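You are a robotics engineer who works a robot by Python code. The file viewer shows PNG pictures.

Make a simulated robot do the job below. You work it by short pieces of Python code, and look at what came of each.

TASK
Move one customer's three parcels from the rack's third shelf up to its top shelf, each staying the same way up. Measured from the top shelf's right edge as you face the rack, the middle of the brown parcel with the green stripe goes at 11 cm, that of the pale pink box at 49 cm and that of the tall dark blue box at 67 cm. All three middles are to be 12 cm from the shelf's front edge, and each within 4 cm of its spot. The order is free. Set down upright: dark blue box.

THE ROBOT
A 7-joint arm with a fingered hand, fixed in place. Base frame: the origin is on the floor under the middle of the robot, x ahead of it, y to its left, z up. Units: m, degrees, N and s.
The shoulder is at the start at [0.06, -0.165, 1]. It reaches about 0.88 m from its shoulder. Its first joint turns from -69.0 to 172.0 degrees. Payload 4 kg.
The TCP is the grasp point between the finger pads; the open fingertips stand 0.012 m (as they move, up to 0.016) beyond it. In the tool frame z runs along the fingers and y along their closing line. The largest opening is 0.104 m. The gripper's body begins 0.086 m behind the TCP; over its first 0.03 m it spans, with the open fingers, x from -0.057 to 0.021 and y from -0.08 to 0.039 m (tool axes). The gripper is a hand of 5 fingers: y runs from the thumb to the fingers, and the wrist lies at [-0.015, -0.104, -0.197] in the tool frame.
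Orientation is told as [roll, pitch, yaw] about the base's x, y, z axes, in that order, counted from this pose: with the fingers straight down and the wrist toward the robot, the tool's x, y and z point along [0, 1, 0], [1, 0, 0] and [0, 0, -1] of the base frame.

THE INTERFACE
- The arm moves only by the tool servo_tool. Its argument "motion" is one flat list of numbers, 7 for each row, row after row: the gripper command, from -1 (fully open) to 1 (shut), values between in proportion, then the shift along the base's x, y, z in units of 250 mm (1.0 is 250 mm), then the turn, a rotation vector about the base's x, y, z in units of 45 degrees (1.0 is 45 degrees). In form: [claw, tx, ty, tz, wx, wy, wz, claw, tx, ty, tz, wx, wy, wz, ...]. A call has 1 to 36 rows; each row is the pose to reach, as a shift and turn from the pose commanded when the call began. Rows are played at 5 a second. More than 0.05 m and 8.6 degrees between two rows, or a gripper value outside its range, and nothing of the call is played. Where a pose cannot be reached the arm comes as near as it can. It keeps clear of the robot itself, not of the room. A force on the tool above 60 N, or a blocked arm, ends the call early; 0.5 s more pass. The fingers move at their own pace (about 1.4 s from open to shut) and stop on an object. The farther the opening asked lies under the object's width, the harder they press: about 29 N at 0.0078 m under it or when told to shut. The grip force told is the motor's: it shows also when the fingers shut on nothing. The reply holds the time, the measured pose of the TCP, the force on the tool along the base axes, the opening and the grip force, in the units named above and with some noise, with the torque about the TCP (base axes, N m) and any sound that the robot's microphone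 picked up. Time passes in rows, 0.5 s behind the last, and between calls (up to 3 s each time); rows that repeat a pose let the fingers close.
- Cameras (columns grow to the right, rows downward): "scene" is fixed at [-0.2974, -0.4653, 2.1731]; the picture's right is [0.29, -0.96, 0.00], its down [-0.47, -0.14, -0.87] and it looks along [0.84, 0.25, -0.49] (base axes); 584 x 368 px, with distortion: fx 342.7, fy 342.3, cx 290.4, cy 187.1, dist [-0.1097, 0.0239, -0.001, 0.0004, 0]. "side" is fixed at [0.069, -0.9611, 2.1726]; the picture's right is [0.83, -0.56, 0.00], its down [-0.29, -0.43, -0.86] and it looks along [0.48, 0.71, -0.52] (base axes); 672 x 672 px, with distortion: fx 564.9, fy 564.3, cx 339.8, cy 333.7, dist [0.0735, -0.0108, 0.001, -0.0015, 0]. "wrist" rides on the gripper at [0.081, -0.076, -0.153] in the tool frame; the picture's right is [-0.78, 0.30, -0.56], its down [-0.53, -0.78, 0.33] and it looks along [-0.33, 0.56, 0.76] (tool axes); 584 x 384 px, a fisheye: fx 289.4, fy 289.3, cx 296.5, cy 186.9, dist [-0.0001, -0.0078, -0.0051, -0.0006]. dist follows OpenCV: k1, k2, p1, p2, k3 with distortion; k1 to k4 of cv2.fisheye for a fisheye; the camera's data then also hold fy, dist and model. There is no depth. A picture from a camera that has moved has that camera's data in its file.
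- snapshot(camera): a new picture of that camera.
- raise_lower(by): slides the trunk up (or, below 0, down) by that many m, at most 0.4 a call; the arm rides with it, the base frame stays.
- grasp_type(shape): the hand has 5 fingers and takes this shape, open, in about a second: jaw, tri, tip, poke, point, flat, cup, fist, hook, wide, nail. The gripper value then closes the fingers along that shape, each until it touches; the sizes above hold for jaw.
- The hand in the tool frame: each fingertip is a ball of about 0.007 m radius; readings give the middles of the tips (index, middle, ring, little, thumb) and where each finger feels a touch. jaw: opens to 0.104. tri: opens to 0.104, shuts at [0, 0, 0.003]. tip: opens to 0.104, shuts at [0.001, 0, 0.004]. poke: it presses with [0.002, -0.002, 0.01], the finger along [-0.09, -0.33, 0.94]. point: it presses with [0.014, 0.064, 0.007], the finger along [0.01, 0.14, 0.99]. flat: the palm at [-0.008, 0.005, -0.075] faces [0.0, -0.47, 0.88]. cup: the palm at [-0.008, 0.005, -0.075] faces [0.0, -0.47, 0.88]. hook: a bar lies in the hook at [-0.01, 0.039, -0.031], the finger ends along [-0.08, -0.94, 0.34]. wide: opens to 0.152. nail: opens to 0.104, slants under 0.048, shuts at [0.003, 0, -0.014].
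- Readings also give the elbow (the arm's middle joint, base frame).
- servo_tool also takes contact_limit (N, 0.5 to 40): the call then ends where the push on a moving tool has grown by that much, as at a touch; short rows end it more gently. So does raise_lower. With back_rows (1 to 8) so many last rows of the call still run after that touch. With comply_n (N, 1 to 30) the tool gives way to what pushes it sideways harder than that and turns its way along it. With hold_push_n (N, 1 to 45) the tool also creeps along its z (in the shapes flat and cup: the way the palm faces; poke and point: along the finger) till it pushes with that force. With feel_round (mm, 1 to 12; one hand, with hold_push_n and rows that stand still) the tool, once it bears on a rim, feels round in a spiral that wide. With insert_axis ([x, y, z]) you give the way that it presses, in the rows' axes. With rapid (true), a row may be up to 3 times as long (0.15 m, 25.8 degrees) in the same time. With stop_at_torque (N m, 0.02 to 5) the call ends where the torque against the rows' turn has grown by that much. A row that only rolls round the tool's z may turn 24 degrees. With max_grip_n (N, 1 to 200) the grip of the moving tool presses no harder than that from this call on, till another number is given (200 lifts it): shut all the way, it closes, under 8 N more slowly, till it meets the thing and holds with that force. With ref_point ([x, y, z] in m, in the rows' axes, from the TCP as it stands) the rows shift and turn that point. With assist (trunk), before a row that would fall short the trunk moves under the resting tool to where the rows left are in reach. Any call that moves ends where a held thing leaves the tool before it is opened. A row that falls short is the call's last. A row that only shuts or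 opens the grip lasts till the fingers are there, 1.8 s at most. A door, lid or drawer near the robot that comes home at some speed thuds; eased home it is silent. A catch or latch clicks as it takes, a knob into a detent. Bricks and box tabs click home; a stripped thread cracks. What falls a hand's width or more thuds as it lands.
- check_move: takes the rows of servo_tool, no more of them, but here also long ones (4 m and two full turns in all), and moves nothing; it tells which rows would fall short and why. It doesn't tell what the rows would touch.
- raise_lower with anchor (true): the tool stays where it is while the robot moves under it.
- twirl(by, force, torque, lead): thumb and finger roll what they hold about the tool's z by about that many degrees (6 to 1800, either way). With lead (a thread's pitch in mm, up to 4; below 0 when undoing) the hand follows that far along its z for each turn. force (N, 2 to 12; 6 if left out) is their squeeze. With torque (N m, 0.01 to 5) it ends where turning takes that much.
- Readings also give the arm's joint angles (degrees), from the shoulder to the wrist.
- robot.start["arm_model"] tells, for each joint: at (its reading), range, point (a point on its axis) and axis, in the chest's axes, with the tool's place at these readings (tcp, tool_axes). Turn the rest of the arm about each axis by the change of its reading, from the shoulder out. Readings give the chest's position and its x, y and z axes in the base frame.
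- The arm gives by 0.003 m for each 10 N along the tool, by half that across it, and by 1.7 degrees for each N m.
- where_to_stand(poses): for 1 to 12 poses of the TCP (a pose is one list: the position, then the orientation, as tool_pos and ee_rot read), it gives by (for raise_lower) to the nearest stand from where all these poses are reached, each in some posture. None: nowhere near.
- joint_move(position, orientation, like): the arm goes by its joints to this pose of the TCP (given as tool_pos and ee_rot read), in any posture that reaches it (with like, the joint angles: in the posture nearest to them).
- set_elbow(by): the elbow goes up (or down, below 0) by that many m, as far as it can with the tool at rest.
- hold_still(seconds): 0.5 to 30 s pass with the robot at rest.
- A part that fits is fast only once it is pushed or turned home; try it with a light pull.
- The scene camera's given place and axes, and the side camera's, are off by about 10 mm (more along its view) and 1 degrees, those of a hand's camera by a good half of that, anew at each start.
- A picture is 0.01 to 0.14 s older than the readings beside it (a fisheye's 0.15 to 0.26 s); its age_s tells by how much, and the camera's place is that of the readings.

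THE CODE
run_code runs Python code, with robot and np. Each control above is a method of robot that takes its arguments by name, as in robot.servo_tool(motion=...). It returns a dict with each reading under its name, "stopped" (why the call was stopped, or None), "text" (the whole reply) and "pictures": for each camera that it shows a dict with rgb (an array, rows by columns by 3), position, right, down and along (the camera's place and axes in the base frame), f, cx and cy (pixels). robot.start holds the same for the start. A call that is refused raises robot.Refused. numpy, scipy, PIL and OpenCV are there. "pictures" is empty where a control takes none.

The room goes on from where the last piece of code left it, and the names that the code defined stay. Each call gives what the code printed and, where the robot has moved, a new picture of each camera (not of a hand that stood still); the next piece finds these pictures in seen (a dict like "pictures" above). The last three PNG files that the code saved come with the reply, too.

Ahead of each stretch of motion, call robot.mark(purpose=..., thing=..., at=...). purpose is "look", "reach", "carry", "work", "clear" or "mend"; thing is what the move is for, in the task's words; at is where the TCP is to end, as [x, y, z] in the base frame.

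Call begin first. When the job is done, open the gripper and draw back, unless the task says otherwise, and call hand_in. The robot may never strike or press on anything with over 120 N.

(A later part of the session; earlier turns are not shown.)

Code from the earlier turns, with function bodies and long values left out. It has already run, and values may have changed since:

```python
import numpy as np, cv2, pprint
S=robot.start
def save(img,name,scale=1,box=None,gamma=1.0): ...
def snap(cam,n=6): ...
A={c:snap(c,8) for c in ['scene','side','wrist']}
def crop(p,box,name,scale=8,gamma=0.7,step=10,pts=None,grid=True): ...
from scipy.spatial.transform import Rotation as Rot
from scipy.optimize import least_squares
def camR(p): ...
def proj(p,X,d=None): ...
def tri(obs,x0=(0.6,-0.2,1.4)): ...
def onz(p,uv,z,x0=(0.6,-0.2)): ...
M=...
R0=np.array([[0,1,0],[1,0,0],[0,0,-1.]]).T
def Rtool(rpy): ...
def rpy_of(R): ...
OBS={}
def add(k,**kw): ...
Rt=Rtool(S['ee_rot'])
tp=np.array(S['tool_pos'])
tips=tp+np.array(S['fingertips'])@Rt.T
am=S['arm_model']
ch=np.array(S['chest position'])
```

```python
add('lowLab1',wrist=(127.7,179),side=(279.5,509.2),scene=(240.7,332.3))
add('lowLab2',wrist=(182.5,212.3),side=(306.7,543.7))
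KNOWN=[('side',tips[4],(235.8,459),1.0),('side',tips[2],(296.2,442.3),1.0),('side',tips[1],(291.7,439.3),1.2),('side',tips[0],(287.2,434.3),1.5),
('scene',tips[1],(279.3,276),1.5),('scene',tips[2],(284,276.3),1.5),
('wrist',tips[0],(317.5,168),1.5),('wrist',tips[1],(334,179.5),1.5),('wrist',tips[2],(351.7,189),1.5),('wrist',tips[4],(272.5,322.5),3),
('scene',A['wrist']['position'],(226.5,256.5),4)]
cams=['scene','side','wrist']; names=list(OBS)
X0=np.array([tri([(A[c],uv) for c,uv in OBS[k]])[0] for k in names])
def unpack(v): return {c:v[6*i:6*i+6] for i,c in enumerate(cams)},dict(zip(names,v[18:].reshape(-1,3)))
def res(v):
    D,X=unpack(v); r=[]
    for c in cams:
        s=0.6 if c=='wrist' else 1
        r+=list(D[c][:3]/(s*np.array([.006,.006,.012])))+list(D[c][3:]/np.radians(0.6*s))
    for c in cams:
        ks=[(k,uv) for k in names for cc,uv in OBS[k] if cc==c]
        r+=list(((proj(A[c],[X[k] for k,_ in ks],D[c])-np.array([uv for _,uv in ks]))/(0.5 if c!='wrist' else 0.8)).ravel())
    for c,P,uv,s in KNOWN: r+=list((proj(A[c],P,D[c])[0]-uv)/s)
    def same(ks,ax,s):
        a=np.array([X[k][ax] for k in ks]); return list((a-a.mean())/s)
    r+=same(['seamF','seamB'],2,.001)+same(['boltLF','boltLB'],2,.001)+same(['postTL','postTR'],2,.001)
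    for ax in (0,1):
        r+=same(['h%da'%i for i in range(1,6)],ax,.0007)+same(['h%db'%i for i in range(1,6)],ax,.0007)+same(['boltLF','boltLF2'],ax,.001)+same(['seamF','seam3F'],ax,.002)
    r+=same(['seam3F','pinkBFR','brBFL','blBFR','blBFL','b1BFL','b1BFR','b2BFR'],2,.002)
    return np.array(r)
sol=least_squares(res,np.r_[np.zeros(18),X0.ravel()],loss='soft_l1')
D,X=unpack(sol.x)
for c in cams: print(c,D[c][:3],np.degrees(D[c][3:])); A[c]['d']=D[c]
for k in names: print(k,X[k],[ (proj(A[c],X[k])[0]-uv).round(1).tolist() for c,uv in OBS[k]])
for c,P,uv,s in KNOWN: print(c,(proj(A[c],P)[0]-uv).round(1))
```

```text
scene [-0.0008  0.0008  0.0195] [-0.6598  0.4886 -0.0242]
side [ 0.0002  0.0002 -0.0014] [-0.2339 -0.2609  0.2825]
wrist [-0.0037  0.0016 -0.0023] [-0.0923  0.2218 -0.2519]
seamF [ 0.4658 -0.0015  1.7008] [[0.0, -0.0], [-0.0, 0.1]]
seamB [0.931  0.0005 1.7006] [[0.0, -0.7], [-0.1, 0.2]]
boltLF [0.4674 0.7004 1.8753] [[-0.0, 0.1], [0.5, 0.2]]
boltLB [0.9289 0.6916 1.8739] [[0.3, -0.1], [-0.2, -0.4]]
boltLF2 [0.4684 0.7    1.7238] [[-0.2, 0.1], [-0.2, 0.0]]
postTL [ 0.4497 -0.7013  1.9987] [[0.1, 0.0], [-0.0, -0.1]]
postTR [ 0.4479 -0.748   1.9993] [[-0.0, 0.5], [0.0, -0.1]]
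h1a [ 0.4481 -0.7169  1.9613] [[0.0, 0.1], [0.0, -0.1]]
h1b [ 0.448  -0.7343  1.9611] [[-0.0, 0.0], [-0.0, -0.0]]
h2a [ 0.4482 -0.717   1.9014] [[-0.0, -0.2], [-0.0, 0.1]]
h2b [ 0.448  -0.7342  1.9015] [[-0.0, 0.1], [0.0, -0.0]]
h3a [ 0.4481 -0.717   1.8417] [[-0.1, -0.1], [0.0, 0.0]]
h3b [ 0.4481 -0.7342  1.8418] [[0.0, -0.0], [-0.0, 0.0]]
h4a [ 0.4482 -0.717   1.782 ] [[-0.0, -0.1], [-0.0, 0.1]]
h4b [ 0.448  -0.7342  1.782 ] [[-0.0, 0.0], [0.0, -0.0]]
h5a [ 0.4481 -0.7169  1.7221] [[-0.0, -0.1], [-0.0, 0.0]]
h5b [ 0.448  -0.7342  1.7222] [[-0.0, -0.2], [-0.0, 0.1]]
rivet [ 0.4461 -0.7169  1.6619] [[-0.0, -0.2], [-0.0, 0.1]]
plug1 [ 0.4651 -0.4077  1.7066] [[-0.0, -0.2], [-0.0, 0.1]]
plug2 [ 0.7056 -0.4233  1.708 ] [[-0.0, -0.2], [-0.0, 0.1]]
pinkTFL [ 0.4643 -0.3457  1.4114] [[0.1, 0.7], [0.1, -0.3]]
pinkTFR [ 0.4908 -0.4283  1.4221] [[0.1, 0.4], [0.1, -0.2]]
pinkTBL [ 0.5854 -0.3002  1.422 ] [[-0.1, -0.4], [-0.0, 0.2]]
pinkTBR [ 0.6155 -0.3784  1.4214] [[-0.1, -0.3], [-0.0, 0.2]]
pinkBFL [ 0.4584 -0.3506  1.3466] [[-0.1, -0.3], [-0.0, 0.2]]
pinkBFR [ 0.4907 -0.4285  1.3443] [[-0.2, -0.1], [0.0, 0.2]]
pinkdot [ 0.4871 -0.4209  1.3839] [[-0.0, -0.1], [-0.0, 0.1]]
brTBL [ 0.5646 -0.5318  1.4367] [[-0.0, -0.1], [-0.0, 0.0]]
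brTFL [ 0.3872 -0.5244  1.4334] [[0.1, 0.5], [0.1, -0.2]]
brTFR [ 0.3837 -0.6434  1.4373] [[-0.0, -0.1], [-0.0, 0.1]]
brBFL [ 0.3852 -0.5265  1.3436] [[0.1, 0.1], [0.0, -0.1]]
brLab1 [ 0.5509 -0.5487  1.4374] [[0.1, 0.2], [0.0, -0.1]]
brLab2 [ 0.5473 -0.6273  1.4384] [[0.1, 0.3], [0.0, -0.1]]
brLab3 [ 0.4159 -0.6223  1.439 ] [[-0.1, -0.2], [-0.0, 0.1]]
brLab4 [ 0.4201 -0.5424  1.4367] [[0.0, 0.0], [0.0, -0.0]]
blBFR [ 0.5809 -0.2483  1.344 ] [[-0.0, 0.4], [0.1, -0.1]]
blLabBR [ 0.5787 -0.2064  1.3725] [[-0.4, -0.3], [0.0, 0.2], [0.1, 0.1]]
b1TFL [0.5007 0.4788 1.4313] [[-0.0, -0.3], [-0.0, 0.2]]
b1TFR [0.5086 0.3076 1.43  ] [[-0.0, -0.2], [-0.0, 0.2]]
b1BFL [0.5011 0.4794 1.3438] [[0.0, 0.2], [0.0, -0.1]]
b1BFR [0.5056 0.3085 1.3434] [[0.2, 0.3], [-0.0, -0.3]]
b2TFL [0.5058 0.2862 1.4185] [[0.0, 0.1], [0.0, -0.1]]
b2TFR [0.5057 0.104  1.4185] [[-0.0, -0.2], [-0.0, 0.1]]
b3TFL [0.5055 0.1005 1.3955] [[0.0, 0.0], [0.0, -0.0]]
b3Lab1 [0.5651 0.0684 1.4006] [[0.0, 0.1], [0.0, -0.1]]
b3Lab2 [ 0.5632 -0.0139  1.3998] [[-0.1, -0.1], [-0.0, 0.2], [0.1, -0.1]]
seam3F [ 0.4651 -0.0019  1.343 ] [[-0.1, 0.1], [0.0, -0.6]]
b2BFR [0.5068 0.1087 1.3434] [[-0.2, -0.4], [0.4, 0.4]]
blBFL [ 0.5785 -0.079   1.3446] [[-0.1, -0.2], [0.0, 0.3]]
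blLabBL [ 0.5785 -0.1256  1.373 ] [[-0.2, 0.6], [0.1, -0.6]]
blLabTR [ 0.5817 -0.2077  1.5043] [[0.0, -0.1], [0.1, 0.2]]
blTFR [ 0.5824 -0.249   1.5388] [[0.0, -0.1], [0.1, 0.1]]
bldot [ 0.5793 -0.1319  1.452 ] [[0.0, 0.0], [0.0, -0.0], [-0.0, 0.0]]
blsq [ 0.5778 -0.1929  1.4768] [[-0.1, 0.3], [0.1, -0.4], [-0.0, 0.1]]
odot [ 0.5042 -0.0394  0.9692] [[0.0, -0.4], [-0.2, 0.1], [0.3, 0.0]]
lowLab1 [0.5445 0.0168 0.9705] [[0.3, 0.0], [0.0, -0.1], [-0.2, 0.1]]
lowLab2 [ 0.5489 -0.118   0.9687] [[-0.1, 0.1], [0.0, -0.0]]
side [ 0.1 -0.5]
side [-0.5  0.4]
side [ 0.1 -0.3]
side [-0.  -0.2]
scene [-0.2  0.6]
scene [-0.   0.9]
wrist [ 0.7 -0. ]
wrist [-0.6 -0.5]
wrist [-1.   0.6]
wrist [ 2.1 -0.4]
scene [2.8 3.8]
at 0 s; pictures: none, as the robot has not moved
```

```python
sc,sd,wr=A['scene'],A['side'],A['wrist']
def onx(p,uv,x,x0=(-0.2,1.5)):
    r=least_squares(lambda a:proj(p,[x,a[0],a[1]])[0]-np.array(uv),x0); return np.r_[x,r.x]
def ony(p,uv,y,x0=(0.6,1.5)):
    r=least_squares(lambda a:proj(p,[a[0],y,a[1]])[0]-np.array(uv),x0); return np.array([r.x[0],y,r.x[1]])
ZT=1.7005; Z3=1.3435
print('right edge',[onz(sc,uv,ZT) for uv in [(479.5,224),(466.3,182),(458.5,158)]],[onz(sd,uv,ZT) for uv in [(567,458),(671,396)]])
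print('left edge',[onz(sc,uv,ZT) for uv in [(45,159),(121,124)]])
print('beam bottom',[onx(sc,uv,0.447) for uv in [(320,222),(440,241.5),(262,213),(45,174)]],[onx(sd,uv,0.447) for uv in [(305,367),(385,441),(486,532)]])
print('beam top',onz(sd,(494,504.5),ZT),onz(sd,(120,185),ZT))
print('phone',[onz(sc,uv,ZT+.008) for uv in [(335.7,174.7),(359.6,177),(356.5,202),(329.6,200)]],[onz(sd,uv,ZT+.008) for uv in [(326.5,340),(396,310.5),(427,329),(356,359.5)]])
print('cable',[onz(sc,uv,ZT+.002).round(3) for uv in [(370,209.5),(380,210.5),(388,205.5),(396,200.5),(410,194.5),(418,189.5),(422,184),(419,179),(410,175),(390,170.5)]])
print('cable',[onz(sd,uv,ZT+.002).round(3) for uv in [(370,383),(390,385),(425,383),(470,386.5),(500,385),(519,382),(524,359),(490,334)]])
print('blue BBR',onz(sc,(314.7,251.5),Z3),'TFL',onx(sc,(258.3,218),0.58),'blue side', onz(sd,(384.5,441),Z3), 'topleft edge',onz(sc,(261.2,213),1.539),'back edge',ony(sc,(316,222),-0.248))
print('b3',onz(wr,(208,116.7),Z3),onx(wr,(230.5,82),0.506), onz(sd,(295,417.5),Z3),onz(sd,(278,406),1.397),onz(sd,(305,395),1.397), onz(sc,(233,218.3),1.397))
print('brown',onz(sc,(434.3,278.8),1.437),onz(sc,(427.8,347.3),Z3))
print('pink BBR',onz(sd,(402.5,492),Z3))
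print('crossbar',ony(sc,(507.5,138),-0.712),ony(sc,(502,158),-0.712), tri([(sc,(502.2,159.8)),(sd,(577.8,391.7))]))
```

```text
right edge [array([ 0.4811, -0.6999,  1.7005]), array([ 0.7085, -0.6994,  1.7005]), array([ 0.8933, -0.699 ,  1.7005])] [array([ 0.5765, -0.697 ,  1.7005]), array([ 0.7956, -0.6962,  1.7005])]
left edge [array([0.4773, 0.6964, 1.7005]), array([0.8779, 0.6971, 1.7005])]
beam bottom [array([ 0.447 , -0.3138,  1.6561]), array([ 0.447 , -0.6136,  1.6556]), array([ 0.447 , -0.1519,  1.6539]), array([0.447 , 0.6797, 1.6572])] [array([ 0.447 , -0.3097,  1.6583]), array([ 0.447 , -0.5182,  1.6565]), array([ 0.447 , -0.6987,  1.6592])]
beam top [ 0.4507 -0.6994  1.7005] [0.4543 0.6958 1.7005]
phone [array([ 0.6274, -0.3186,  1.7085]), array([ 0.6326, -0.3889,  1.7085]), array([ 0.4871, -0.3989,  1.7085]), array([ 0.4773, -0.3304,  1.7085])] [array([ 0.4768, -0.3278,  1.7085]), array([ 0.6289, -0.3125,  1.7085]), array([ 0.6313, -0.3891,  1.7085]), array([ 0.4833, -0.3983,  1.7085])]
cable [array([ 0.47 , -0.436,  1.702]), array([ 0.472, -0.461,  1.702]), array([ 0.503, -0.479,  1.702]), array([ 0.535, -0.498,  1.702]), array([ 0.578, -0.534,  1.702]), array([ 0.614, -0.556,  1.702]), array([ 0.652, -0.568,  1.702]), array([ 0.683, -0.56 ,  1.702]), array([ 0.703, -0.534,  1.702]), array([ 0.717, -0.474,  1.702])]
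cable [array([ 0.47 , -0.451,  1.702]), array([ 0.491, -0.47 ,  1.702]), array([ 0.535, -0.494,  1.702]), array([ 0.582, -0.535,  1.702]), array([ 0.62 , -0.555,  1.702]), array([ 0.648, -0.565,  1.702]), array([ 0.7  , -0.529,  1.702]), array([ 0.713, -0.45 ,  1.702])]
blue BBR [ 0.7008 -0.2482  1.3435] TFL [ 0.58   -0.0816  1.5389] blue side [ 0.6755 -0.2485  1.3435] topleft edge [ 0.6108 -0.0798  1.539 ] back edge [ 0.7036 -0.248   1.4748]
b3 [ 0.5041 -0.0735  1.3435] [ 0.506  -0.074   1.3924] [ 0.5543 -0.0728  1.3435] [ 0.5118 -0.0754  1.397 ] [ 0.5814 -0.0743  1.397 ] [0.744  0.1012 1.397 ]
brown [ 0.5618 -0.6505  1.437 ] [ 0.3829 -0.6457  1.3435]
pink BBR [ 0.6149 -0.3823  1.3435]
crossbar [ 0.5066 -0.712   1.9127] [ 0.5043 -0.712   1.866 ] (array([ 0.5125, -0.7229,  1.8437]), array([ 1.2543,  6.3518,  0.5259, -2.696 ]))
at 0 s; pictures: none, as the robot has not moved
```

```python
AT=np.array(am['at']); PT=np.array(am['point']); AX=np.array(am['axis']); AX/=np.linalg.norm(AX,axis=1)[:,None]; RNG=np.array(am['range'])
TCP0=np.array(am['tcp']); TA=np.array(am['tool_axes']).T
def fk(q,cz=1.0):
    R=np.eye(3); t=np.zeros(3); pts=[]; axs=[]
    for i in range(7):
        p=R@PT[i]+t; a=R@AX[i]; pts.append(p); axs.append(a)
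        Ri=Rot.from_rotvec(a*np.radians(q[i]-AT[i])).as_matrix()
        R=Ri@R; t=Ri@(t-p)+p
    o=np.array([0.0015,-0.0013,cz])
    return R@TCP0+t+o, R@TA, np.array(pts)+o, np.array(axs)
def Rhand(yaw,pitch):
    # handshake pose: z forward, pitched down, yawed about base z; fingers on the right
    th=np.radians(pitch); R=np.array([[np.sin(th),0,np.cos(th)],[0,-1,0],[np.cos(th),0,-np.sin(th)]]).T
    return Rot.from_euler('z',yaw,degrees=True).as_matrix()@R
print(fk(AT)[0], np.linalg.det(Rhand(0,30)), rpy_of(Rhand(18,30)))
# hand outline from the side picture
for nm,uv,y in [('littlePIP',(291,434),-0.221),('littleMCP',(281,424),-0.222),('palm',(265,427.5),-0.222),('thumbIP',(240.3,450),-0.181),('thumbbase',(242,427),-0.175),('wristcap',(216,393),-0.225)]:
    P=ony(sd,uv,y); print(nm,(Rt.T@(P-tp)).round(3))
def rows_between(p0,R0_,way,g):
    out=[]
    for p,R in way:
        out+= [g]+list((np.array(p)-p0)/0.25)+list(Rot.from_matrix(R@R0_.T).as_rotvec(degrees=True)/45)
    return [float(x) for x in out]
r=robot.check_move(motion=rows_between(tp,Rt,[((0.36,-0.25,1.42),Rhand(60,70)),((0.38,-0.42,1.45),Rhand(19,35)),((0.50,-0.38,1.39),Rhand(19,35))],-1))
print(r)
for nm,pose in [('pinkpick',[0.50,-0.38,1.39]+list(rpy_of(Rhand(19,35)))),('pinkplace',[0.535,-0.209,1.75]+list(rpy_of(Rhand(0,35)))),('brplace',[0.50,-0.58,1.77]+list(rpy_of(Rhand(-20,30)))),('blpick',[0.64,-0.22,1.48]+list(rpy_of(Rhand(90,15)))),('blplace',[0.52,-0.029,1.85]+list(rpy_of(Rhand(0,15))))]:
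    print(nm,robot.where_to_stand(poses=[[float(x) for x in pose]])['text'])
```

```text
[ 0.4229 -0.1671  1.3996] 1.0 [ 60.   0. -72.]
littlePIP [-0.05   0.037 -0.048]
littleMCP [-0.051  0.016 -0.084]
palm [-0.051 -0.017 -0.091]
thumbIP [-0.01  -0.052 -0.023]
thumbbase [-0.004 -0.042 -0.071]
wristcap [-0.053 -0.101 -0.207]
{'stopped': None, 'text': 'would fall short: row 1, 2 (row 1: joint 1, 6 at its end (1 is at the shoulder); short by 0.022 m and 7.0 degrees; another posture of the arm reaches the last pose; with assist the robot looks for a place from which the rows are in reach)\nfingertips at the last pose, as now bent (base frame): [[0.523, -0.432, 1.394], [0.514, -0.436, 1.379], [0.502, -0.44, 1.368], [0.479, -0.446, 1.366], [0.481, -0.322, 1.389]]', 'would fall short': 'row 1, 2 (row 1: joint 1, 6 at its end (1 is at the shoulder); short by 0.022 m and 7.0 degrees; another posture of the arm reaches the last pose; with assist the robot looks for a place from which the rows are in reach)', 'fingertips at the last pose, as now bent (base frame)': [[0.523, -0.432, 1.394], [0.514, -0.436, 1.379], [0.502, -0.44, 1.368], [0.479, -0.446, 1.366], [0.481, -0.322, 1.389]], 'pictures': {}}
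pinkpick by: 0.1
pinkplace by: 0.4
brplace by: 0.4
blpick by: 0.4
blplace by: 0.4
at 0 s; pictures: scene, wrist, side
```

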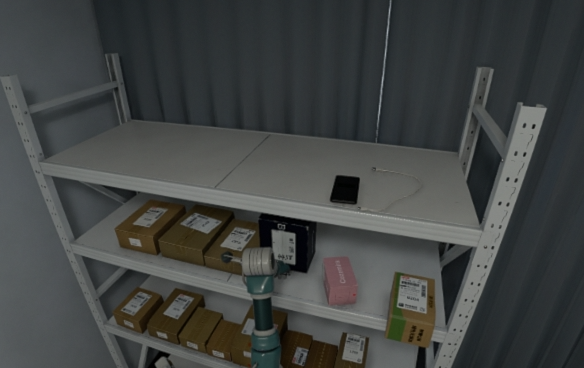

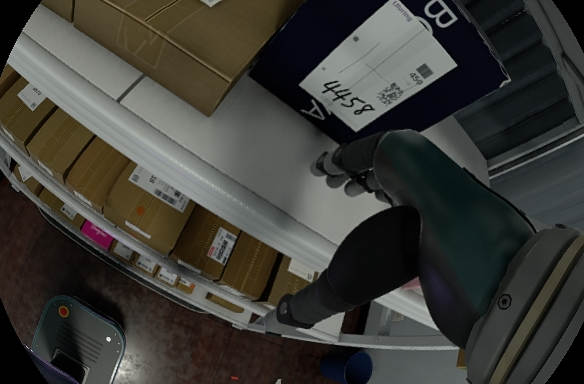

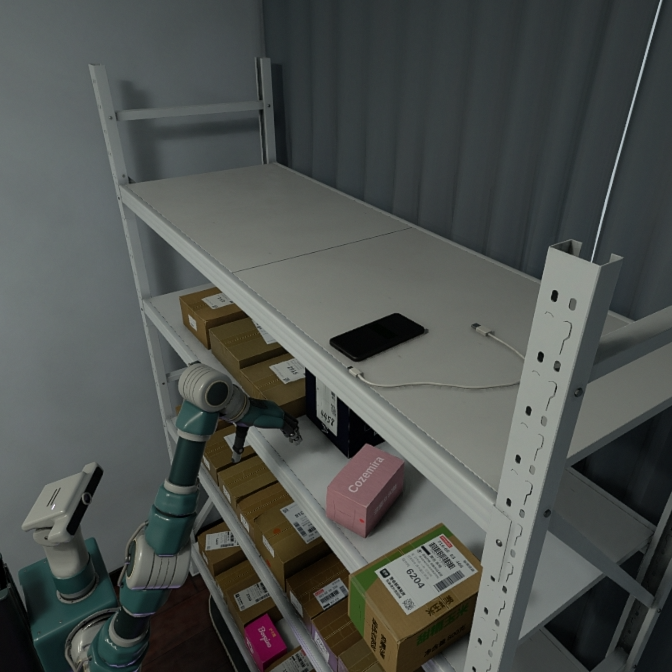

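```python
def ik(p,R,cz,q0,w=0.0,iters=60,center=0.0):
    q=np.array(q0,float)
    for it in range(iters):
        P,Rc,pts,axs=fk(q,cz)
        e=np.r_[np.array(p)-P,0.25*Rot.from_matrix(R@Rc.T).as_rotvec()]
        if np.linalg.norm(e)<2e-4 and it>center: break
        J=np.r_[np.cross(axs,P-pts).T,0.25*axs.T]
        free=np.ones(7,bool)
        for _ in range(3):
            Jf=J*free; Jp=Jf.T@np.linalg.inv(Jf@Jf.T+2e-5*np.eye(6))
            dq=Jp@e
            if it<center:
                mid=RNG.mean(1); half=(RNG[:,1]-RNG[:,0])/2; g=-((q-mid)/half)**5*0.15
                dq+= (np.diag(free*1.0)-Jp@Jf)@g
            dq=np.degrees(dq); m=np.abs(dq).max()
            if m>15: dq*=15/m
            bad=((q+dq<RNG[:,0])&(q<=RNG[:,0]+1e-6))|((q+dq>RNG[:,1])&(q>=RNG[:,1]-1e-6))
            if not (bad&free).any(): break
            free&=~bad
        q=np.clip(q+dq,RNG[:,0],RNG[:,1])
    return q,np.linalg.norm(e)
rng=np.random.default_rng(0)
def sols(p,R,cz,n=25):
    out=[]
    for i in range(n):
        q,e=ik(p,R,cz,rng.uniform(RNG[:,0],RNG[:,1]),iters=80,center=40)
        if e<1e-3 and not any(np.abs(q-o).max()<35 for o in out): out.append(q)
    return out
K={'pinkpick':((0.50,-0.38,1.39),Rhand(19,35)),'pinkout':((0.32,-0.40,1.45),Rhand(19,35)),'pinkplace':((0.535,-0.209,1.75),Rhand(0,35)),
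'brpick':((0.41,-0.585,1.41),Rhand(0,30)),'brout':((0.27,-0.585,1.43),Rhand(0,30)),'brplace':((0.50,-0.58,1.77),Rhand(-20,30)),
'blpick':((0.64,-0.22,1.48),Rhand(90,15)),'blout':((0.35,-0.30,1.5),Rhand(90,15)),'blplace':((0.52,-0.029,1.85),Rhand(0,15))}
import time; t0=time.time()
for k,(p,R) in K.items():
    for cz in ([1.4] if 'place' in k else [1.1,1.4]):
        for q in sols(p,R,cz,12): print(k,cz,q.round(0),'elbow',fk(q,cz)[2][3].round(2),'wrist',fk(q,cz)[2][5].round(2))
print(time.time()-t0)
```

```text
pinkpick 1.1 [ 134.   63.  -71.   91. -116.  103.  -78.] elbow [ 0.18 -0.46  1.22] wrist [ 0.31 -0.34  1.49]
pinkpick 1.1 [129. -19.  64.  91. -78. -89.  14.] elbow [ 0.31 -0.07  1.31] wrist [ 0.31 -0.34  1.49]
pinkpick 1.1 [-22. 116.  75.  91.  75. -92. 106.] elbow [ 0.13 -0.46  1.26] wrist [ 0.31 -0.34  1.49]
pinkpick 1.1 [ -7. 120.  54.  91. -97.  84. -73.] elbow [ 0.09 -0.45  1.28] wrist [ 0.31 -0.34  1.49]
pinkpick 1.1 [ 115.   -9.   43.   91.  119.  105. -160.] elbow [ 0.36 -0.12  1.26] wrist [ 0.31 -0.34  1.49]
pinkpick 1.1 [  5. 126.  35.  91.  91. -74. 108.] elbow [ 0.06 -0.43  1.31] wrist [ 0.31 -0.34  1.49]
pinkpick 1.4 [146. -18. 124. 131. 131.  49. 132.] elbow [ 0.25 -0.07  1.67] wrist [ 0.31 -0.34  1.49]
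pinkpick 1.4 [149. -16. 127. 131. -48. -46. -52.] elbow [ 0.24 -0.09  1.68] wrist [ 0.31 -0.34  1.49]
pinkpick 1.4 [106.  95. -86. 130.  48. -73. 128.] elbow [ 0.05 -0.5   1.4 ] wrist [ 0.31 -0.34  1.49]
pinkpick 1.4 [  61.   -8.   45.  131.  159.  109. -157.] elbow [ 0.36 -0.13  1.25] wrist [ 0.31 -0.34  1.49]
pinkpick 1.4 [   5.   74.   24.  131. -136.   85.  -63.] elbow [ 0.09 -0.49  1.32] wrist [ 0.31 -0.34  1.49]
pinkout 1.1 [  22.  119.   48.   90.   92. -102.   97.] elbow [ 0.01 -0.46  1.27] wrist [ 0.13 -0.36  1.55]
pinkout 1.1 [ 11. 115.  63.  90. -93. 108. -83.] elbow [ 0.04 -0.46  1.26] wrist [ 0.13 -0.36  1.55]
pinkout 1.4 [111. 123. -60. 142.  80. -80. 107.] elbow [-0.1  -0.46  1.35] wrist [ 0.13 -0.36  1.55]
pinkout 1.4 [ 92. 131. -51. 142. -97.  66. -71.] elbow [-0.15 -0.43  1.41] wrist [ 0.13 -0.36  1.55]
pinkout 1.4 [137. -15.  77. 142. 102.  89. 135.] elbow [ 0.28 -0.1   1.65] wrist [ 0.13 -0.36  1.55]
pinkout 1.4 [132. -14.  73. 142. -76. -94. -44.] elbow [ 0.3  -0.1   1.63] wrist [ 0.13 -0.36  1.55]
pinkplace 1.4 [ 155.   29. -105.   75. -106.  108.  -48.] elbow [ 0.2  -0.31  1.68] wrist [ 0.36 -0.1   1.85]
pinkplace 1.4 [ 151.   30.  -98.   75.   69. -112.  131.] elbow [ 0.21 -0.32  1.67] wrist [ 0.36 -0.1   1.85]
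pinkplace 1.4 [ 111.  -20.   17.   75.  -71. -111.   58.] elbow [ 0.35 -0.05  1.53] wrist [ 0.36 -0.1   1.85]
pinkplace 1.4 [ 111.  -21.   19.   75.  108.  110. -122.] elbow [ 0.35 -0.05  1.54] wrist [ 0.36 -0.1   1.85]
brpick 1.1 [133.   5.  58.  79. -74. -82.  16.] elbow [ 0.3  -0.21  1.34] wrist [ 0.23 -0.48  1.5 ]
brpick 1.1 [ 26. 126.   6.  79.  89. -69. 100.] elbow [-0.01 -0.44  1.29] wrist [ 0.23 -0.48  1.5 ]
brpick 1.1 [-18. 106.  83.  79.  55. -97.  91.] elbow [ 0.1  -0.49  1.2 ] wrist [ 0.23 -0.48  1.5 ]
brpick 1.1 [ 124.   70.  -46.   79.   39. -106.   82.] elbow [ 0.16 -0.48  1.18] wrist [ 0.23 -0.48  1.5 ]
brpick 1.1 [ 130.    7.   55.   79.  109.   85. -164.] elbow [ 0.31 -0.22  1.33] wrist [ 0.23 -0.48  1.5 ]
brpick 1.4 [109. 115. -84. 118.  49. -65. 116.] elbow [-0.06 -0.48  1.36] wrist [ 0.23 -0.48  1.5 ]
brpick 1.4 [  62.   19.   58.  118.  -11. -104.   27.] elbow [ 0.34 -0.29  1.26] wrist [ 0.23 -0.48  1.5 ]
brpick 1.4 [ 115.  115.  -88.  118. -132.   67.  -66.] elbow [-0.05 -0.48  1.35] wrist [ 0.23 -0.48  1.5 ]
brpick 1.4 [  17.  147.  -52.  118.   15.  -19. -158.] elbow [-0.01 -0.36  1.67] wrist [ 0.23 -0.48  1.5 ]
brpick 1.4 [  59.  124.  -57.  118. -129.   44.  -42.] elbow [-0.09 -0.45  1.5 ] wrist [ 0.23 -0.48  1.5 ]
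brpick 1.4 [-19.  61.  65. 118.  40. -82.  98.] elbow [ 0.02 -0.47  1.26] wrist [ 0.23 -0.48  1.5 ]
brpick 1.4 [  72.   13.   63.  118.  160.  101. -165.] elbow [ 0.37 -0.26  1.31] wrist [ 0.23 -0.48  1.5 ]
brout 1.1 [  10.  103.   72.   82.   56. -111.   81.] elbow [ 0.05 -0.49  1.2 ] wrist [ 0.09 -0.48  1.52]
brout 1.1 [ 168.   77.  -81.   82.   49. -115.   77.] elbow [ 0.08 -0.49  1.2 ] wrist [ 0.09 -0.48  1.52]
brout 1.1 [ 49. 124.   5.  82. -93.  85. -91.] elbow [-0.07 -0.44  1.24] wrist [ 0.09 -0.48  1.52]
brout 1.1 [145.   8.  51.  82. -81. -91.   4.] elbow [ 0.24 -0.23  1.38] wrist [ 0.09 -0.48  1.52]
brout 1.1 [ 45. 147. -20.  82. 116. -62.  84.] elbow [-0.12 -0.36  1.31] wrist [ 0.09 -0.48  1.52]
brout 1.4 [131.  13.  77. 126. -59. -87. -41.] elbow [ 0.3  -0.26  1.62] wrist [ 0.09 -0.48  1.52]
brout 1.4 [ 111.  136.  -71.  126. -113.   66.  -82.] elbow [-0.16 -0.42  1.32] wrist [ 0.09 -0.48  1.52]
brout 1.4 [ -35.   50.   98.  126. -122.   89.  -94.] elbow [-0.06 -0.44  1.24] wrist [ 0.09 -0.48  1.52]
brout 1.4 [144.  11.  82. 126. 116.  75. 133.] elbow [ 0.25 -0.25  1.67] wrist [ 0.09 -0.48  1.52]
brout 1.4 [113. 135. -72. 126.  66. -68.  97.] elbow [-0.15 -0.42  1.32] wrist [ 0.09 -0.48  1.52]
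brout 1.4 [-28.  50.  95. 126.  56. -93.  83.] elbow [-0.04 -0.44  1.22] wrist [ 0.09 -0.48  1.52]
brplace 1.4 [117.  29.  -2.  54. -35. -97.  69.] elbow [ 0.32 -0.33  1.55] wrist [ 0.37 -0.42  1.86]
brplace 1.4 [ 128.    5.   52.   54.   89.   72. -124.] elbow [ 0.32 -0.21  1.62] wrist [ 0.37 -0.42  1.86]
brplace 1.4 [-11. 137.  37.  54.  72. -82. 113.] elbow [ 0.13 -0.39  1.65] wrist [ 0.37 -0.42  1.86]
brplace 1.4 [122.  12.  34.  54. -72. -82.  58.] elbow [ 0.33 -0.25  1.59] wrist [ 0.37 -0.42  1.86]
brplace 1.4 [ -11.  137.   35.   54. -106.   81.  -67.] elbow [ 0.12 -0.39  1.65] wrist [ 0.37 -0.42  1.86]
brplace 1.4 [ 151.   51. -101.   54. -136.   94.  -75.] elbow [ 0.17 -0.41  1.6 ] wrist [ 0.37 -0.42  1.86]
blpick 1.4 [  67.   50.  -26.   74.  -71.   66. -139.] elbow [ 0.27 -0.42  1.33] wrist [ 0.54 -0.41  1.52]
blpick 1.4 [ 136.   54. -145.   74. -162.  -45.   -6.] elbow [ 0.22 -0.43  1.54] wrist [ 0.54 -0.41  1.52]
blpick 1.4 [ -44.  126.   35.   75. -163.  -45.   -6.] elbow [ 0.22 -0.43  1.54] wrist [ 0.54 -0.41  1.52]
blpick 1.4 [ 65.  46. -18.  74. 103. -71.  43.] elbow [ 0.29 -0.4   1.31] wrist [ 0.54 -0.41  1.52]
blpick 1.4 [-66. 118.  74.  75. 163. -45.  15.] elbow [ 0.22 -0.46  1.47] wrist [ 0.54 -0.41  1.52]
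blpick 1.4 [137.  10. 147.  74.  96.  86. 146.] elbow [ 0.3  -0.23  1.63] wrist [ 0.54 -0.41  1.52]
blpick 1.4 [ -60.  119.   64.   74.   -9.   45. -169.] elbow [ 0.22 -0.45  1.48] wrist [ 0.54 -0.41  1.52]
blout 1.1 [  15.  145.  -12.   65. -148.  -86.   21.] elbow [ 0.   -0.36  1.37] wrist [ 0.25 -0.49  1.54]
blout 1.1 [   4.  119.   44.   65.  -17.   82. -130.] elbow [ 0.06 -0.46  1.28] wrist [ 0.25 -0.49  1.54]
blout 1.1 [ 131.   62.  -47.   65.  -58.   98. -110.] elbow [ 0.18 -0.46  1.22] wrist [ 0.25 -0.49  1.54]
blout 1.1 [-18. 114.  81.  65. 144. -87.  60.] elbow [ 0.11 -0.47  1.25] wrist [ 0.25 -0.49  1.54]
blout 1.4 [ 25. 142. -46. 112.  37.  68. 152.] elbow [-0.04 -0.39  1.64] wrist [ 0.25 -0.49  1.54]
blout 1.4 [  12.   60.   50.  112.  -58.   87. -120.] elbow [ 0.1  -0.47  1.25] wrist [ 0.25 -0.49  1.54]
blout 1.4 [130. 109. -93. 112. 144. -67.  41.] elbow [-0.01 -0.49  1.34] wrist [ 0.25 -0.49  1.54]
blout 1.4 [162.   9. 114. 112.  72. 110. 124.] elbow [ 0.17 -0.24  1.71] wrist [ 0.25 -0.49  1.54]
blout 1.4 [  26.  141.  -46.  112. -143.  -67.  -27.] elbow [-0.04 -0.39  1.64] wrist [ 0.25 -0.49  1.54]
blplace 1.4 [ 122.  -21.  -10.   55.  -45. -115.   97.] elbow [ 0.32 -0.04  1.59] wrist [0.33 0.08 1.89]
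blplace 1.4 [ 151.    3.  -88.   55.   55. -112.  140.] elbow [ 0.23 -0.16  1.7 ] wrist [0.33 0.08 1.89]
2.4492673873901367
at 0 s; pictures: none, as the robot has not moved
```

```python
def ontool(p,uv,xt,tp_,Rt_):
    r=least_squares(lambda a:proj(p,tp_+Rt_@np.array([xt,a[0],a[1]]))[0]-np.array(uv),(0,-0.03)); return np.r_[xt,r.x].round(3)
for nm,uv,xt in [('idx tip',(317.5,168),0.006),('idx DIP',(321,160),0.013),('idx PIP',(337,153),0.016),('prox inner a',(348,170),0.008),('prox inner b',(373,168),0.008),('prox outer',(385,131),0.012),
  ('palm a',(374,170),0.016),('palm b',(383,190),0.014),('palm c',(397,205),0.012),('thumb IP',(283.5,307.5),0.008),('thumb inner a',(290,295),0.0),('thumb inner b',(327,268),0.0),('thumb inner c',(345,236),0.0),('thumb inner d',(380,210),0.0),('thumb outer',(355,305),0),('thumb outer2',(415,277),0)]:
    print(nm,ontool(wr,uv,xt,tp,Rt))
crop(A['wrist'],(295,115,425,225),'a.png',11,gamma=0.5)
```

```text
idx tip [0.006 0.058 0.003]
idx DIP [ 0.013  0.053 -0.012]
idx PIP [ 0.016  0.043 -0.036]
prox inner a [ 0.008  0.032 -0.041]
prox inner b [ 0.008  0.022 -0.063]
prox outer [ 0.012  0.042 -0.073]
palm a [ 0.016  0.01  -0.074]
palm b [ 0.014 -0.004 -0.08 ]
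palm c [ 0.012 -0.013 -0.087]
thumb IP [ 0.008 -0.053 -0.017]
thumb inner a [ 0.    -0.042 -0.006]
thumb inner b [ 0.    -0.028 -0.034]
thumb inner c [ 0.    -0.01  -0.042]
thumb inner d [ 0.    -0.001 -0.065]
thumb outer [ 0.    -0.049 -0.062]
thumb outer2 [ 0.    -0.04  -0.091]
at 0 s; pictures: a.png
```

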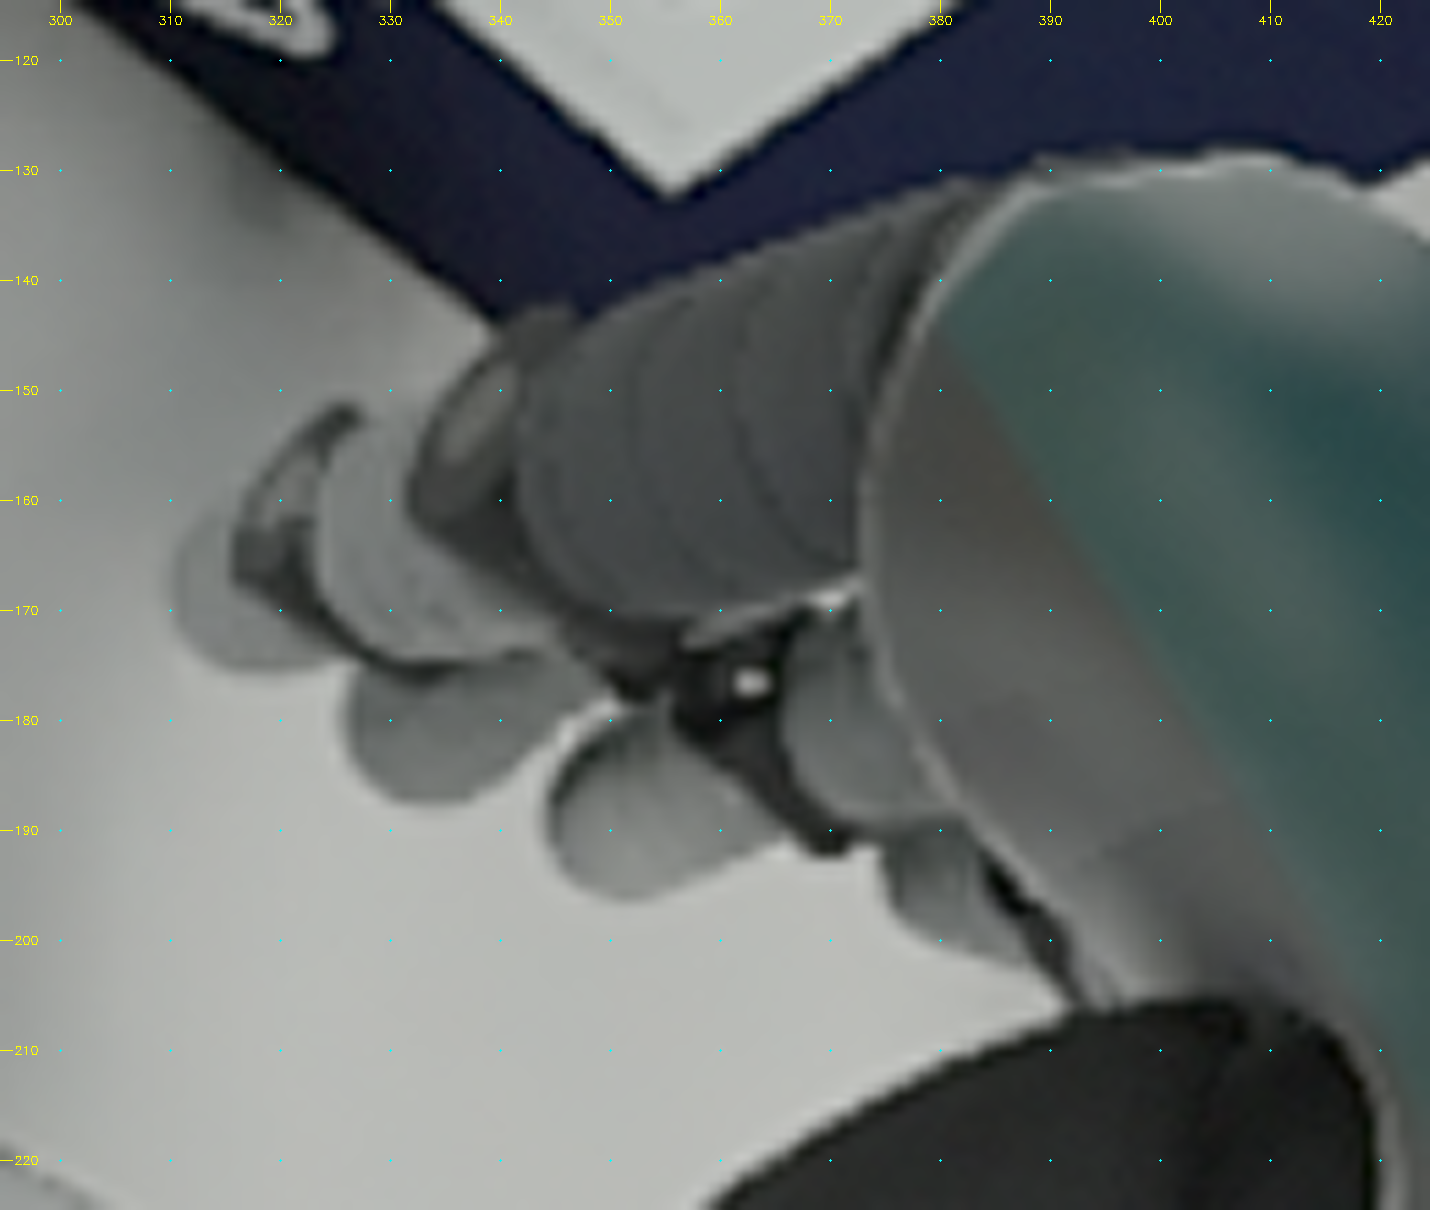

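```python
from scipy.interpolate import PchipInterpolator, CubicSpline
def dense(keys,step=0.035,astep=6.5,ease=True):
    # keys: (x,y,z,yaw,pitch[,g]); smooth path, eased at both ends
    k=np.array(keys,float)
    seg=[max(np.linalg.norm(b[:3]-a[:3])/step,np.degrees(Rot.from_matrix(Rhand(*b[3:5])@Rhand(*a[3:5]).T).magnitude())/astep,1e-3) for a,b in zip(k[:-1],k[1:])]
    u=np.r_[0,np.cumsum(seg)]; f=PchipInterpolator(u,k)
    uu=np.linspace(0,u[-1],400); kk=f(uu)
    ds=[max(np.linalg.norm(b[:3]-a[:3])/step,np.degrees(Rot.from_matrix(Rhand(*b[3:5])@Rhand(*a[3:5]).T).magnitude())/astep,1e-6) for a,b in zip(kk[:-1],kk[1:])]
    s=np.r_[0,np.cumsum(ds)]; L=s[-1]
    n=int(np.ceil(L+(2 if ease else 0))); w=np.ones(n)
    if ease:
        for i,c in enumerate([0.35,0.7]):
            if n>2*i+1: w[i]=min(w[i],c); w[-1-i]=min(w[-1-i],c)
    t=np.cumsum(w)/w.sum()*L
    return f(np.interp(t,s,uu))
CMD={'p':tp.copy(),'R':Rt.copy(),'k':np.r_[tp,90,90]}
def mk(path,g=None,dz=0.0):
    out=[]
    for k in path:
        gg=k[5] if g is None else g
        out+=[np.clip(gg,-1,1)]+list((k[:3]+[0,0,dz]-CMD['p'])/0.25)+list(Rot.from_matrix(Rhand(*k[3:5])@CMD['R'].T).as_rotvec(degrees=True)/45)
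    return [float(x) for x in out]
def sim(path,q,cz,show=3,center=3):
    for i,k in enumerate(path):
        q,e=ik(k[:3],Rhand(*k[3:5]),cz,q,center=center)
        if i%show==0 or i==len(path)-1 or e>1e-3:
            pts=fk(q,cz)[2]; print(i,k[:5].round(3),q.round(0),'el',pts[3].round(2),'wr',pts[5].round(2),'ERR %.3f'%e if e>1e-3 else '')
    return q
ypk=21.3; u_=np.array([np.cos(np.radians(ypk)),np.sin(np.radians(ypk)),0])
pkF=np.array([0.4746,-0.3895,Z3])
pk_g=np.r_[pkF+0.019*u_+[0,0,0.058],ypk,18]
pk_pre=np.r_[pkF-0.035*u_+[0,0,0.068],ypk,18]
path=dense([CMD['k'],(0.39,-0.27,1.41,68,62),(0.385,-0.385,1.42,35,30),pk_pre])
print(len(path)); q=sim(list(path)+[pk_g],np.array(S['joint angles']),1.0)
print(robot.check_move(motion=mk(list(path)+[pk_g],-1))['text'])
out=dense([pk_g,pk_g+[-0.02,-0.005,0.02,0,0],(0.30,-0.42,1.44,30,18)])
sim(out,q,1.0)
print(robot.check_move(motion=mk(list(path)+[pk_g]+list(out),-1))['text'])
```

```text
18
0 [ 0.423 -0.178  1.398 88.756 88.222] [ 160.   16. -105.   29.  -69.  115. -165.] el [ 0.18 -0.24  1.31] wr [ 0.32 -0.2   1.6 ] 
3 [ 0.402 -0.225  1.405 78.749 74.802] [ 163.   26. -102.   35.  -69.  115. -150.] el [ 0.16 -0.3   1.3 ] wr [ 0.29 -0.27  1.59] 
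6 [ 0.39  -0.275  1.411 66.738 60.602] [ 164.   37.  -96.   43.  -75.  113. -134.] el [ 0.14 -0.35  1.27] wr [ 0.25 -0.33  1.57] 
9 [ 0.387 -0.328  1.416 53.714 47.324] [ 164.   46.  -90.   51.  -83.  110. -119.] el [ 0.13 -0.39  1.24] wr [ 0.22 -0.38  1.55] 
12 [ 0.385 -0.374  1.42  40.095 34.652] [ 162.   54.  -82.   62.  -94.  106. -104.] el [ 0.12 -0.43  1.21] wr [ 0.19 -0.4   1.52] 
15 [ 0.414 -0.398  1.416 26.244 22.236] [ 154.   61.  -76.   76. -107.   99.  -86.] el [ 0.13 -0.45  1.17] wr [ 0.2  -0.39  1.48] 
18 [ 0.492 -0.383  1.402 21.3   18.   ] [ 144.   59.  -75.   80. -115.   91.  -76.] el [ 0.17 -0.45  1.16] wr [ 0.28 -0.35  1.45] 
every row is in reach
fingertips at the last pose, as now bent (base frame): [[0.516, -0.434, 1.407], [0.512, -0.436, 1.39], [0.504, -0.44, 1.375], [0.482, -0.446, 1.367], [0.471, -0.326, 1.401]]
0 [ 0.485 -0.384  1.411 21.3   18.   ] [ 145.   58.  -74.   78. -116.   92.  -78.] el [ 0.17 -0.44  1.17] wr [ 0.27 -0.36  1.46] 
3 [ 0.401 -0.402  1.435 23.343 18.   ] [ 152.   60.  -69.   77. -113.  101.  -84.] el [ 0.14 -0.45  1.17] wr [ 0.18 -0.38  1.48] 
6 [ 0.312 -0.418  1.44  29.129 18.   ] [ 158.   62.  -63.   74. -109.  111.  -92.] el [ 0.12 -0.45  1.17] wr [ 0.09 -0.42  1.49] 
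7 [ 0.3  -0.42  1.44 30.   18.  ] [ 159.   62.  -62.   74. -108.  112.  -93.] el [ 0.11 -0.46  1.17] wr [ 0.08 -0.43  1.49] 
every row is in reach
fingertips at the last pose, as now bent (base frame): [[0.331, -0.467, 1.445], [0.328, -0.47, 1.429], [0.32, -0.474, 1.414], [0.299, -0.484, 1.406], [0.271, -0.367, 1.44]]
at 0 s; pictures: scene, wrist, side
```

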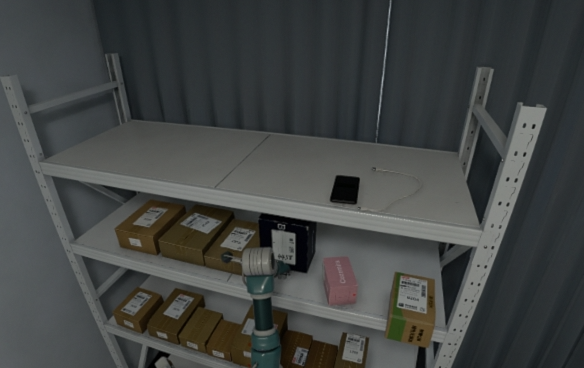

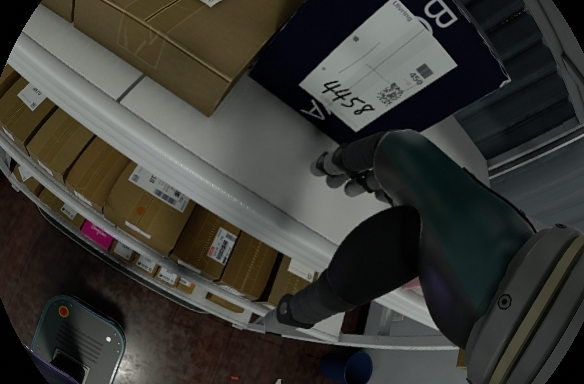

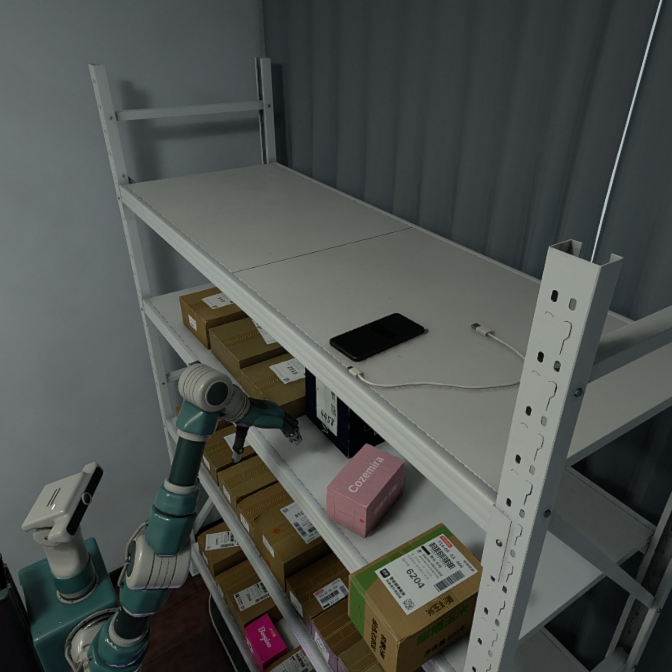

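```python
def BOX(c,size,yaw=0): return (np.array(c,float),np.array(size)/2,Rot.from_euler('z',yaw,degrees=True).as_matrix())
def AB(x0,x1,y0,y1,z0,z1): return BOX([(x0+x1)/2,(y0+y1)/2,(z0+z1)/2],[x1-x0,y1-y0,z1-z0])
OB={'shelf3':AB(.447,.95,-.7,.7,1.298,Z3),'topbeam':AB(.447,.47,-.7,.7,1.655,ZT),'top':AB(.447,.95,-.7,.7,1.68,ZT),
'post':AB(.446,.485,-.75,-.70,0,2.0),'xbar':AB(.46,.95,-.74,-.71,1.855,1.895),'b3':AB(.504,.75,-.075,.101,Z3,1.401),
'phone':AB(.476,.633,-.40,-.312,ZT,ZT+.01),
'pink':BOX([.5375,-.3645,Z3+.039],[.134,.084,.078],21.3),'brown':BOX([.474,-.588,Z3+.047],[.179,.12,.094],-2),'blue':AB(.58,.701,-.249,-.079,Z3,1.539)}
def sdf(b,P):
    q=np.abs((P-b[0])@b[2])-b[1]; return np.linalg.norm(np.maximum(q,0),axis=1)+np.minimum(q.max(1),0)
def seg(a,b,r,n=4): return [np.r_[np.array(a)+(np.array(b)-a)*t,r] for t in np.linspace(0,1,n)]
def handpts(yf=0.059,zf=0.003,yt=-0.06):
    H=[]
    for x,dz in [(0.006,0),(-0.011,0.001),(-0.028,-0.003),(-0.045,-0.02)]:
        H+=seg([x,yf,zf+dz],[x,(yf+0.03)/2+0.008,-0.036+dz/2],0.008)+seg([x,(yf+0.03)/2+0.008,-0.036+dz/2],[x,0.028,-0.072],0.011)
    H+=seg([0,yt,zf],[0,-0.035,-0.09],0.011,6)
    for x in (0.003,-0.018,-0.04): H+=seg([x,0.022,-0.082],[x,-0.04,-0.125],0.02)
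    H+=seg([-.015,-.05,-.125],[-.015,-.104,-.197],0.05)
    H+=seg([0.081,-0.076,-0.153],[0.09,-0.09,-0.175],0.025,2)
    return np.array(H)
HJ=handpts(); HW=handpts(0.085,-0.013,-0.084)
def boxpts(size):
    g=np.array(np.meshgrid(*[np.linspace(-.5,.5,7)]*3)).reshape(3,-1).T; g=g[np.abs(g).max(1)>.49]; return g*size
def attach(name,k):
    b=OB[name]; W=boxpts(b[1]*2)@b[2].T+b[0]; return (W-k[:3])@Rhand(*k[3:5])
def clear(path,H=HJ,held=None,skip=(),lim=0.04):
    res={}
    for i,k in enumerate(path):
        R=Rhand(*k[3:5]); W=H[:,:3]@R.T+k[:3]
        for n,b in OB.items():
            if n in skip: continue
            d=(sdf(b,W)-H[:,3]).min()
            if d<res.get(('hand',n),(lim,))[0]: res[('hand',n)]=(round(float(d),3),i)
            if held is not None:
                d=sdf(b,held@R.T+k[:3]).min()
                if d<res.get(('held',n),(lim,))[0]: res[('held',n)]=(round(float(d),3),i)
    print(res)
clear(path); clear([pk_g]); clear(out,held=attach('pink',pk_g),skip=['pink'])
```

```text
{('hand', 'pink'): (0.015, 8), ('hand', 'shelf3'): (0.025, 17)}
{('hand', 'shelf3'): (0.012, 0), ('hand', 'pink'): (0.002, 0)}
{('hand', 'shelf3'): (0.022, 0), ('held', 'shelf3'): (0.009, 0)}
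at 0 s; pictures: none, as the robot has not moved
```

```python
LAST={}
def brief(r):
    for k in ['stopped','time','tool_pos','ee_rot','contact_force','torque','grip_width','grip_force','joint angles','elbow','chest position']:
        if k in r: print(k,r[k],end=' | ')
    print()
    known={'stopped','text','pictures','time','tool_pos','ee_rot','contact_force','torque','grip_width','grip_force','joint angles','elbow','chest position','chest axes','trunk travel left (down, up)','shape'}
    for k in r:
        if k not in known: print(k,r[k])
def setcmd(k):
    CMD['k']=np.array(k[:5],float); CMD['p']=np.array(k[:3],float); CMD['R']=Rhand(*k[3:5])
def go(path,g=None,**kw):
    r=robot.servo_tool(motion=mk(path,g),**kw); LAST['r']=r
    setcmd(path[-1]); brief(r)
    print('pos err',(np.array(r['tool_pos'])-CMD['p']).round(4),'rot err',Rot.from_matrix(Rtool(r['ee_rot'])@CMD['R'].T).as_rotvec(degrees=True).round(1))
    return r
path=dense([CMD['k'],(0.38,-0.27,1.412,68,62),(0.378,-0.385,1.42,35,30),pk_pre])
clear(path)
robot.mark(purpose='reach',thing='pale pink box',at=[float(x) for x in pk_g[:3]])
r=go(path,-1)
def snapc(c,n=4):
    p=snap(c,n); p['d']=D[c]; return p
def edges(b,n=8):
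    s=np.array([[x,y,z] for x in(-1,1) for y in(-1,1) for z in(-1,1)]); C=(s*b[1])@b[2].T+b[0]
    return [np.linspace(C[i],C[j],n) for i in range(8) for j in range(i) if np.abs(s[i]-s[j]).sum()==2]
def over(p,bs): return [proj(p,e) for b in bs for e in edges(b)]
W1=snapc('wrist'); crop(W1,(130,20,500,384),'a.png',3,pts=over(W1,[OB['pink']]),step=20)
s1=snapc('side'); crop(s1,(200,440,420,640),'b.png',6)
c1=snapc('scene'); crop(c1,(260,240,400,368),'c.png',8)
```

```text
{('hand', 'pink'): (0.023, 9), ('hand', 'shelf3'): (0.025, 17)}
stopped None | time 4.8 | tool_pos [0.4416, -0.4007, 1.413] | ee_rot [71.8, 0.0, -68.6] | contact_force [-0.1, -0.7, 0.1] | torque [-0.01, 0.01, -0.01] | grip_width 0.1037 | grip_force 0.1 | joint angles [154.7, 61.2, -81.3, 80.6, -110.5, 94.2, -78.4] | elbow [0.1343, -0.4539, 1.1651] | chest position [0.0007, -0.0044, 1.001] | 
fingertips [[0.0058, 0.0577, 0.0021], [-0.0109, 0.0591, 0.0035], [-0.0277, 0.0585, 0.0005], [-0.0428, 0.0571, -0.0193], [-0.0004, -0.0594, 0.0021]]
joints allow a turn about the tool's z of [70.0, -80.0]
pos err [-0.0004  0.0015  0.0015] rot err [-0.1  0.2  0.1]
at 5 s; pictures: scene, wrist, side, a.png, b.png, c.png
```

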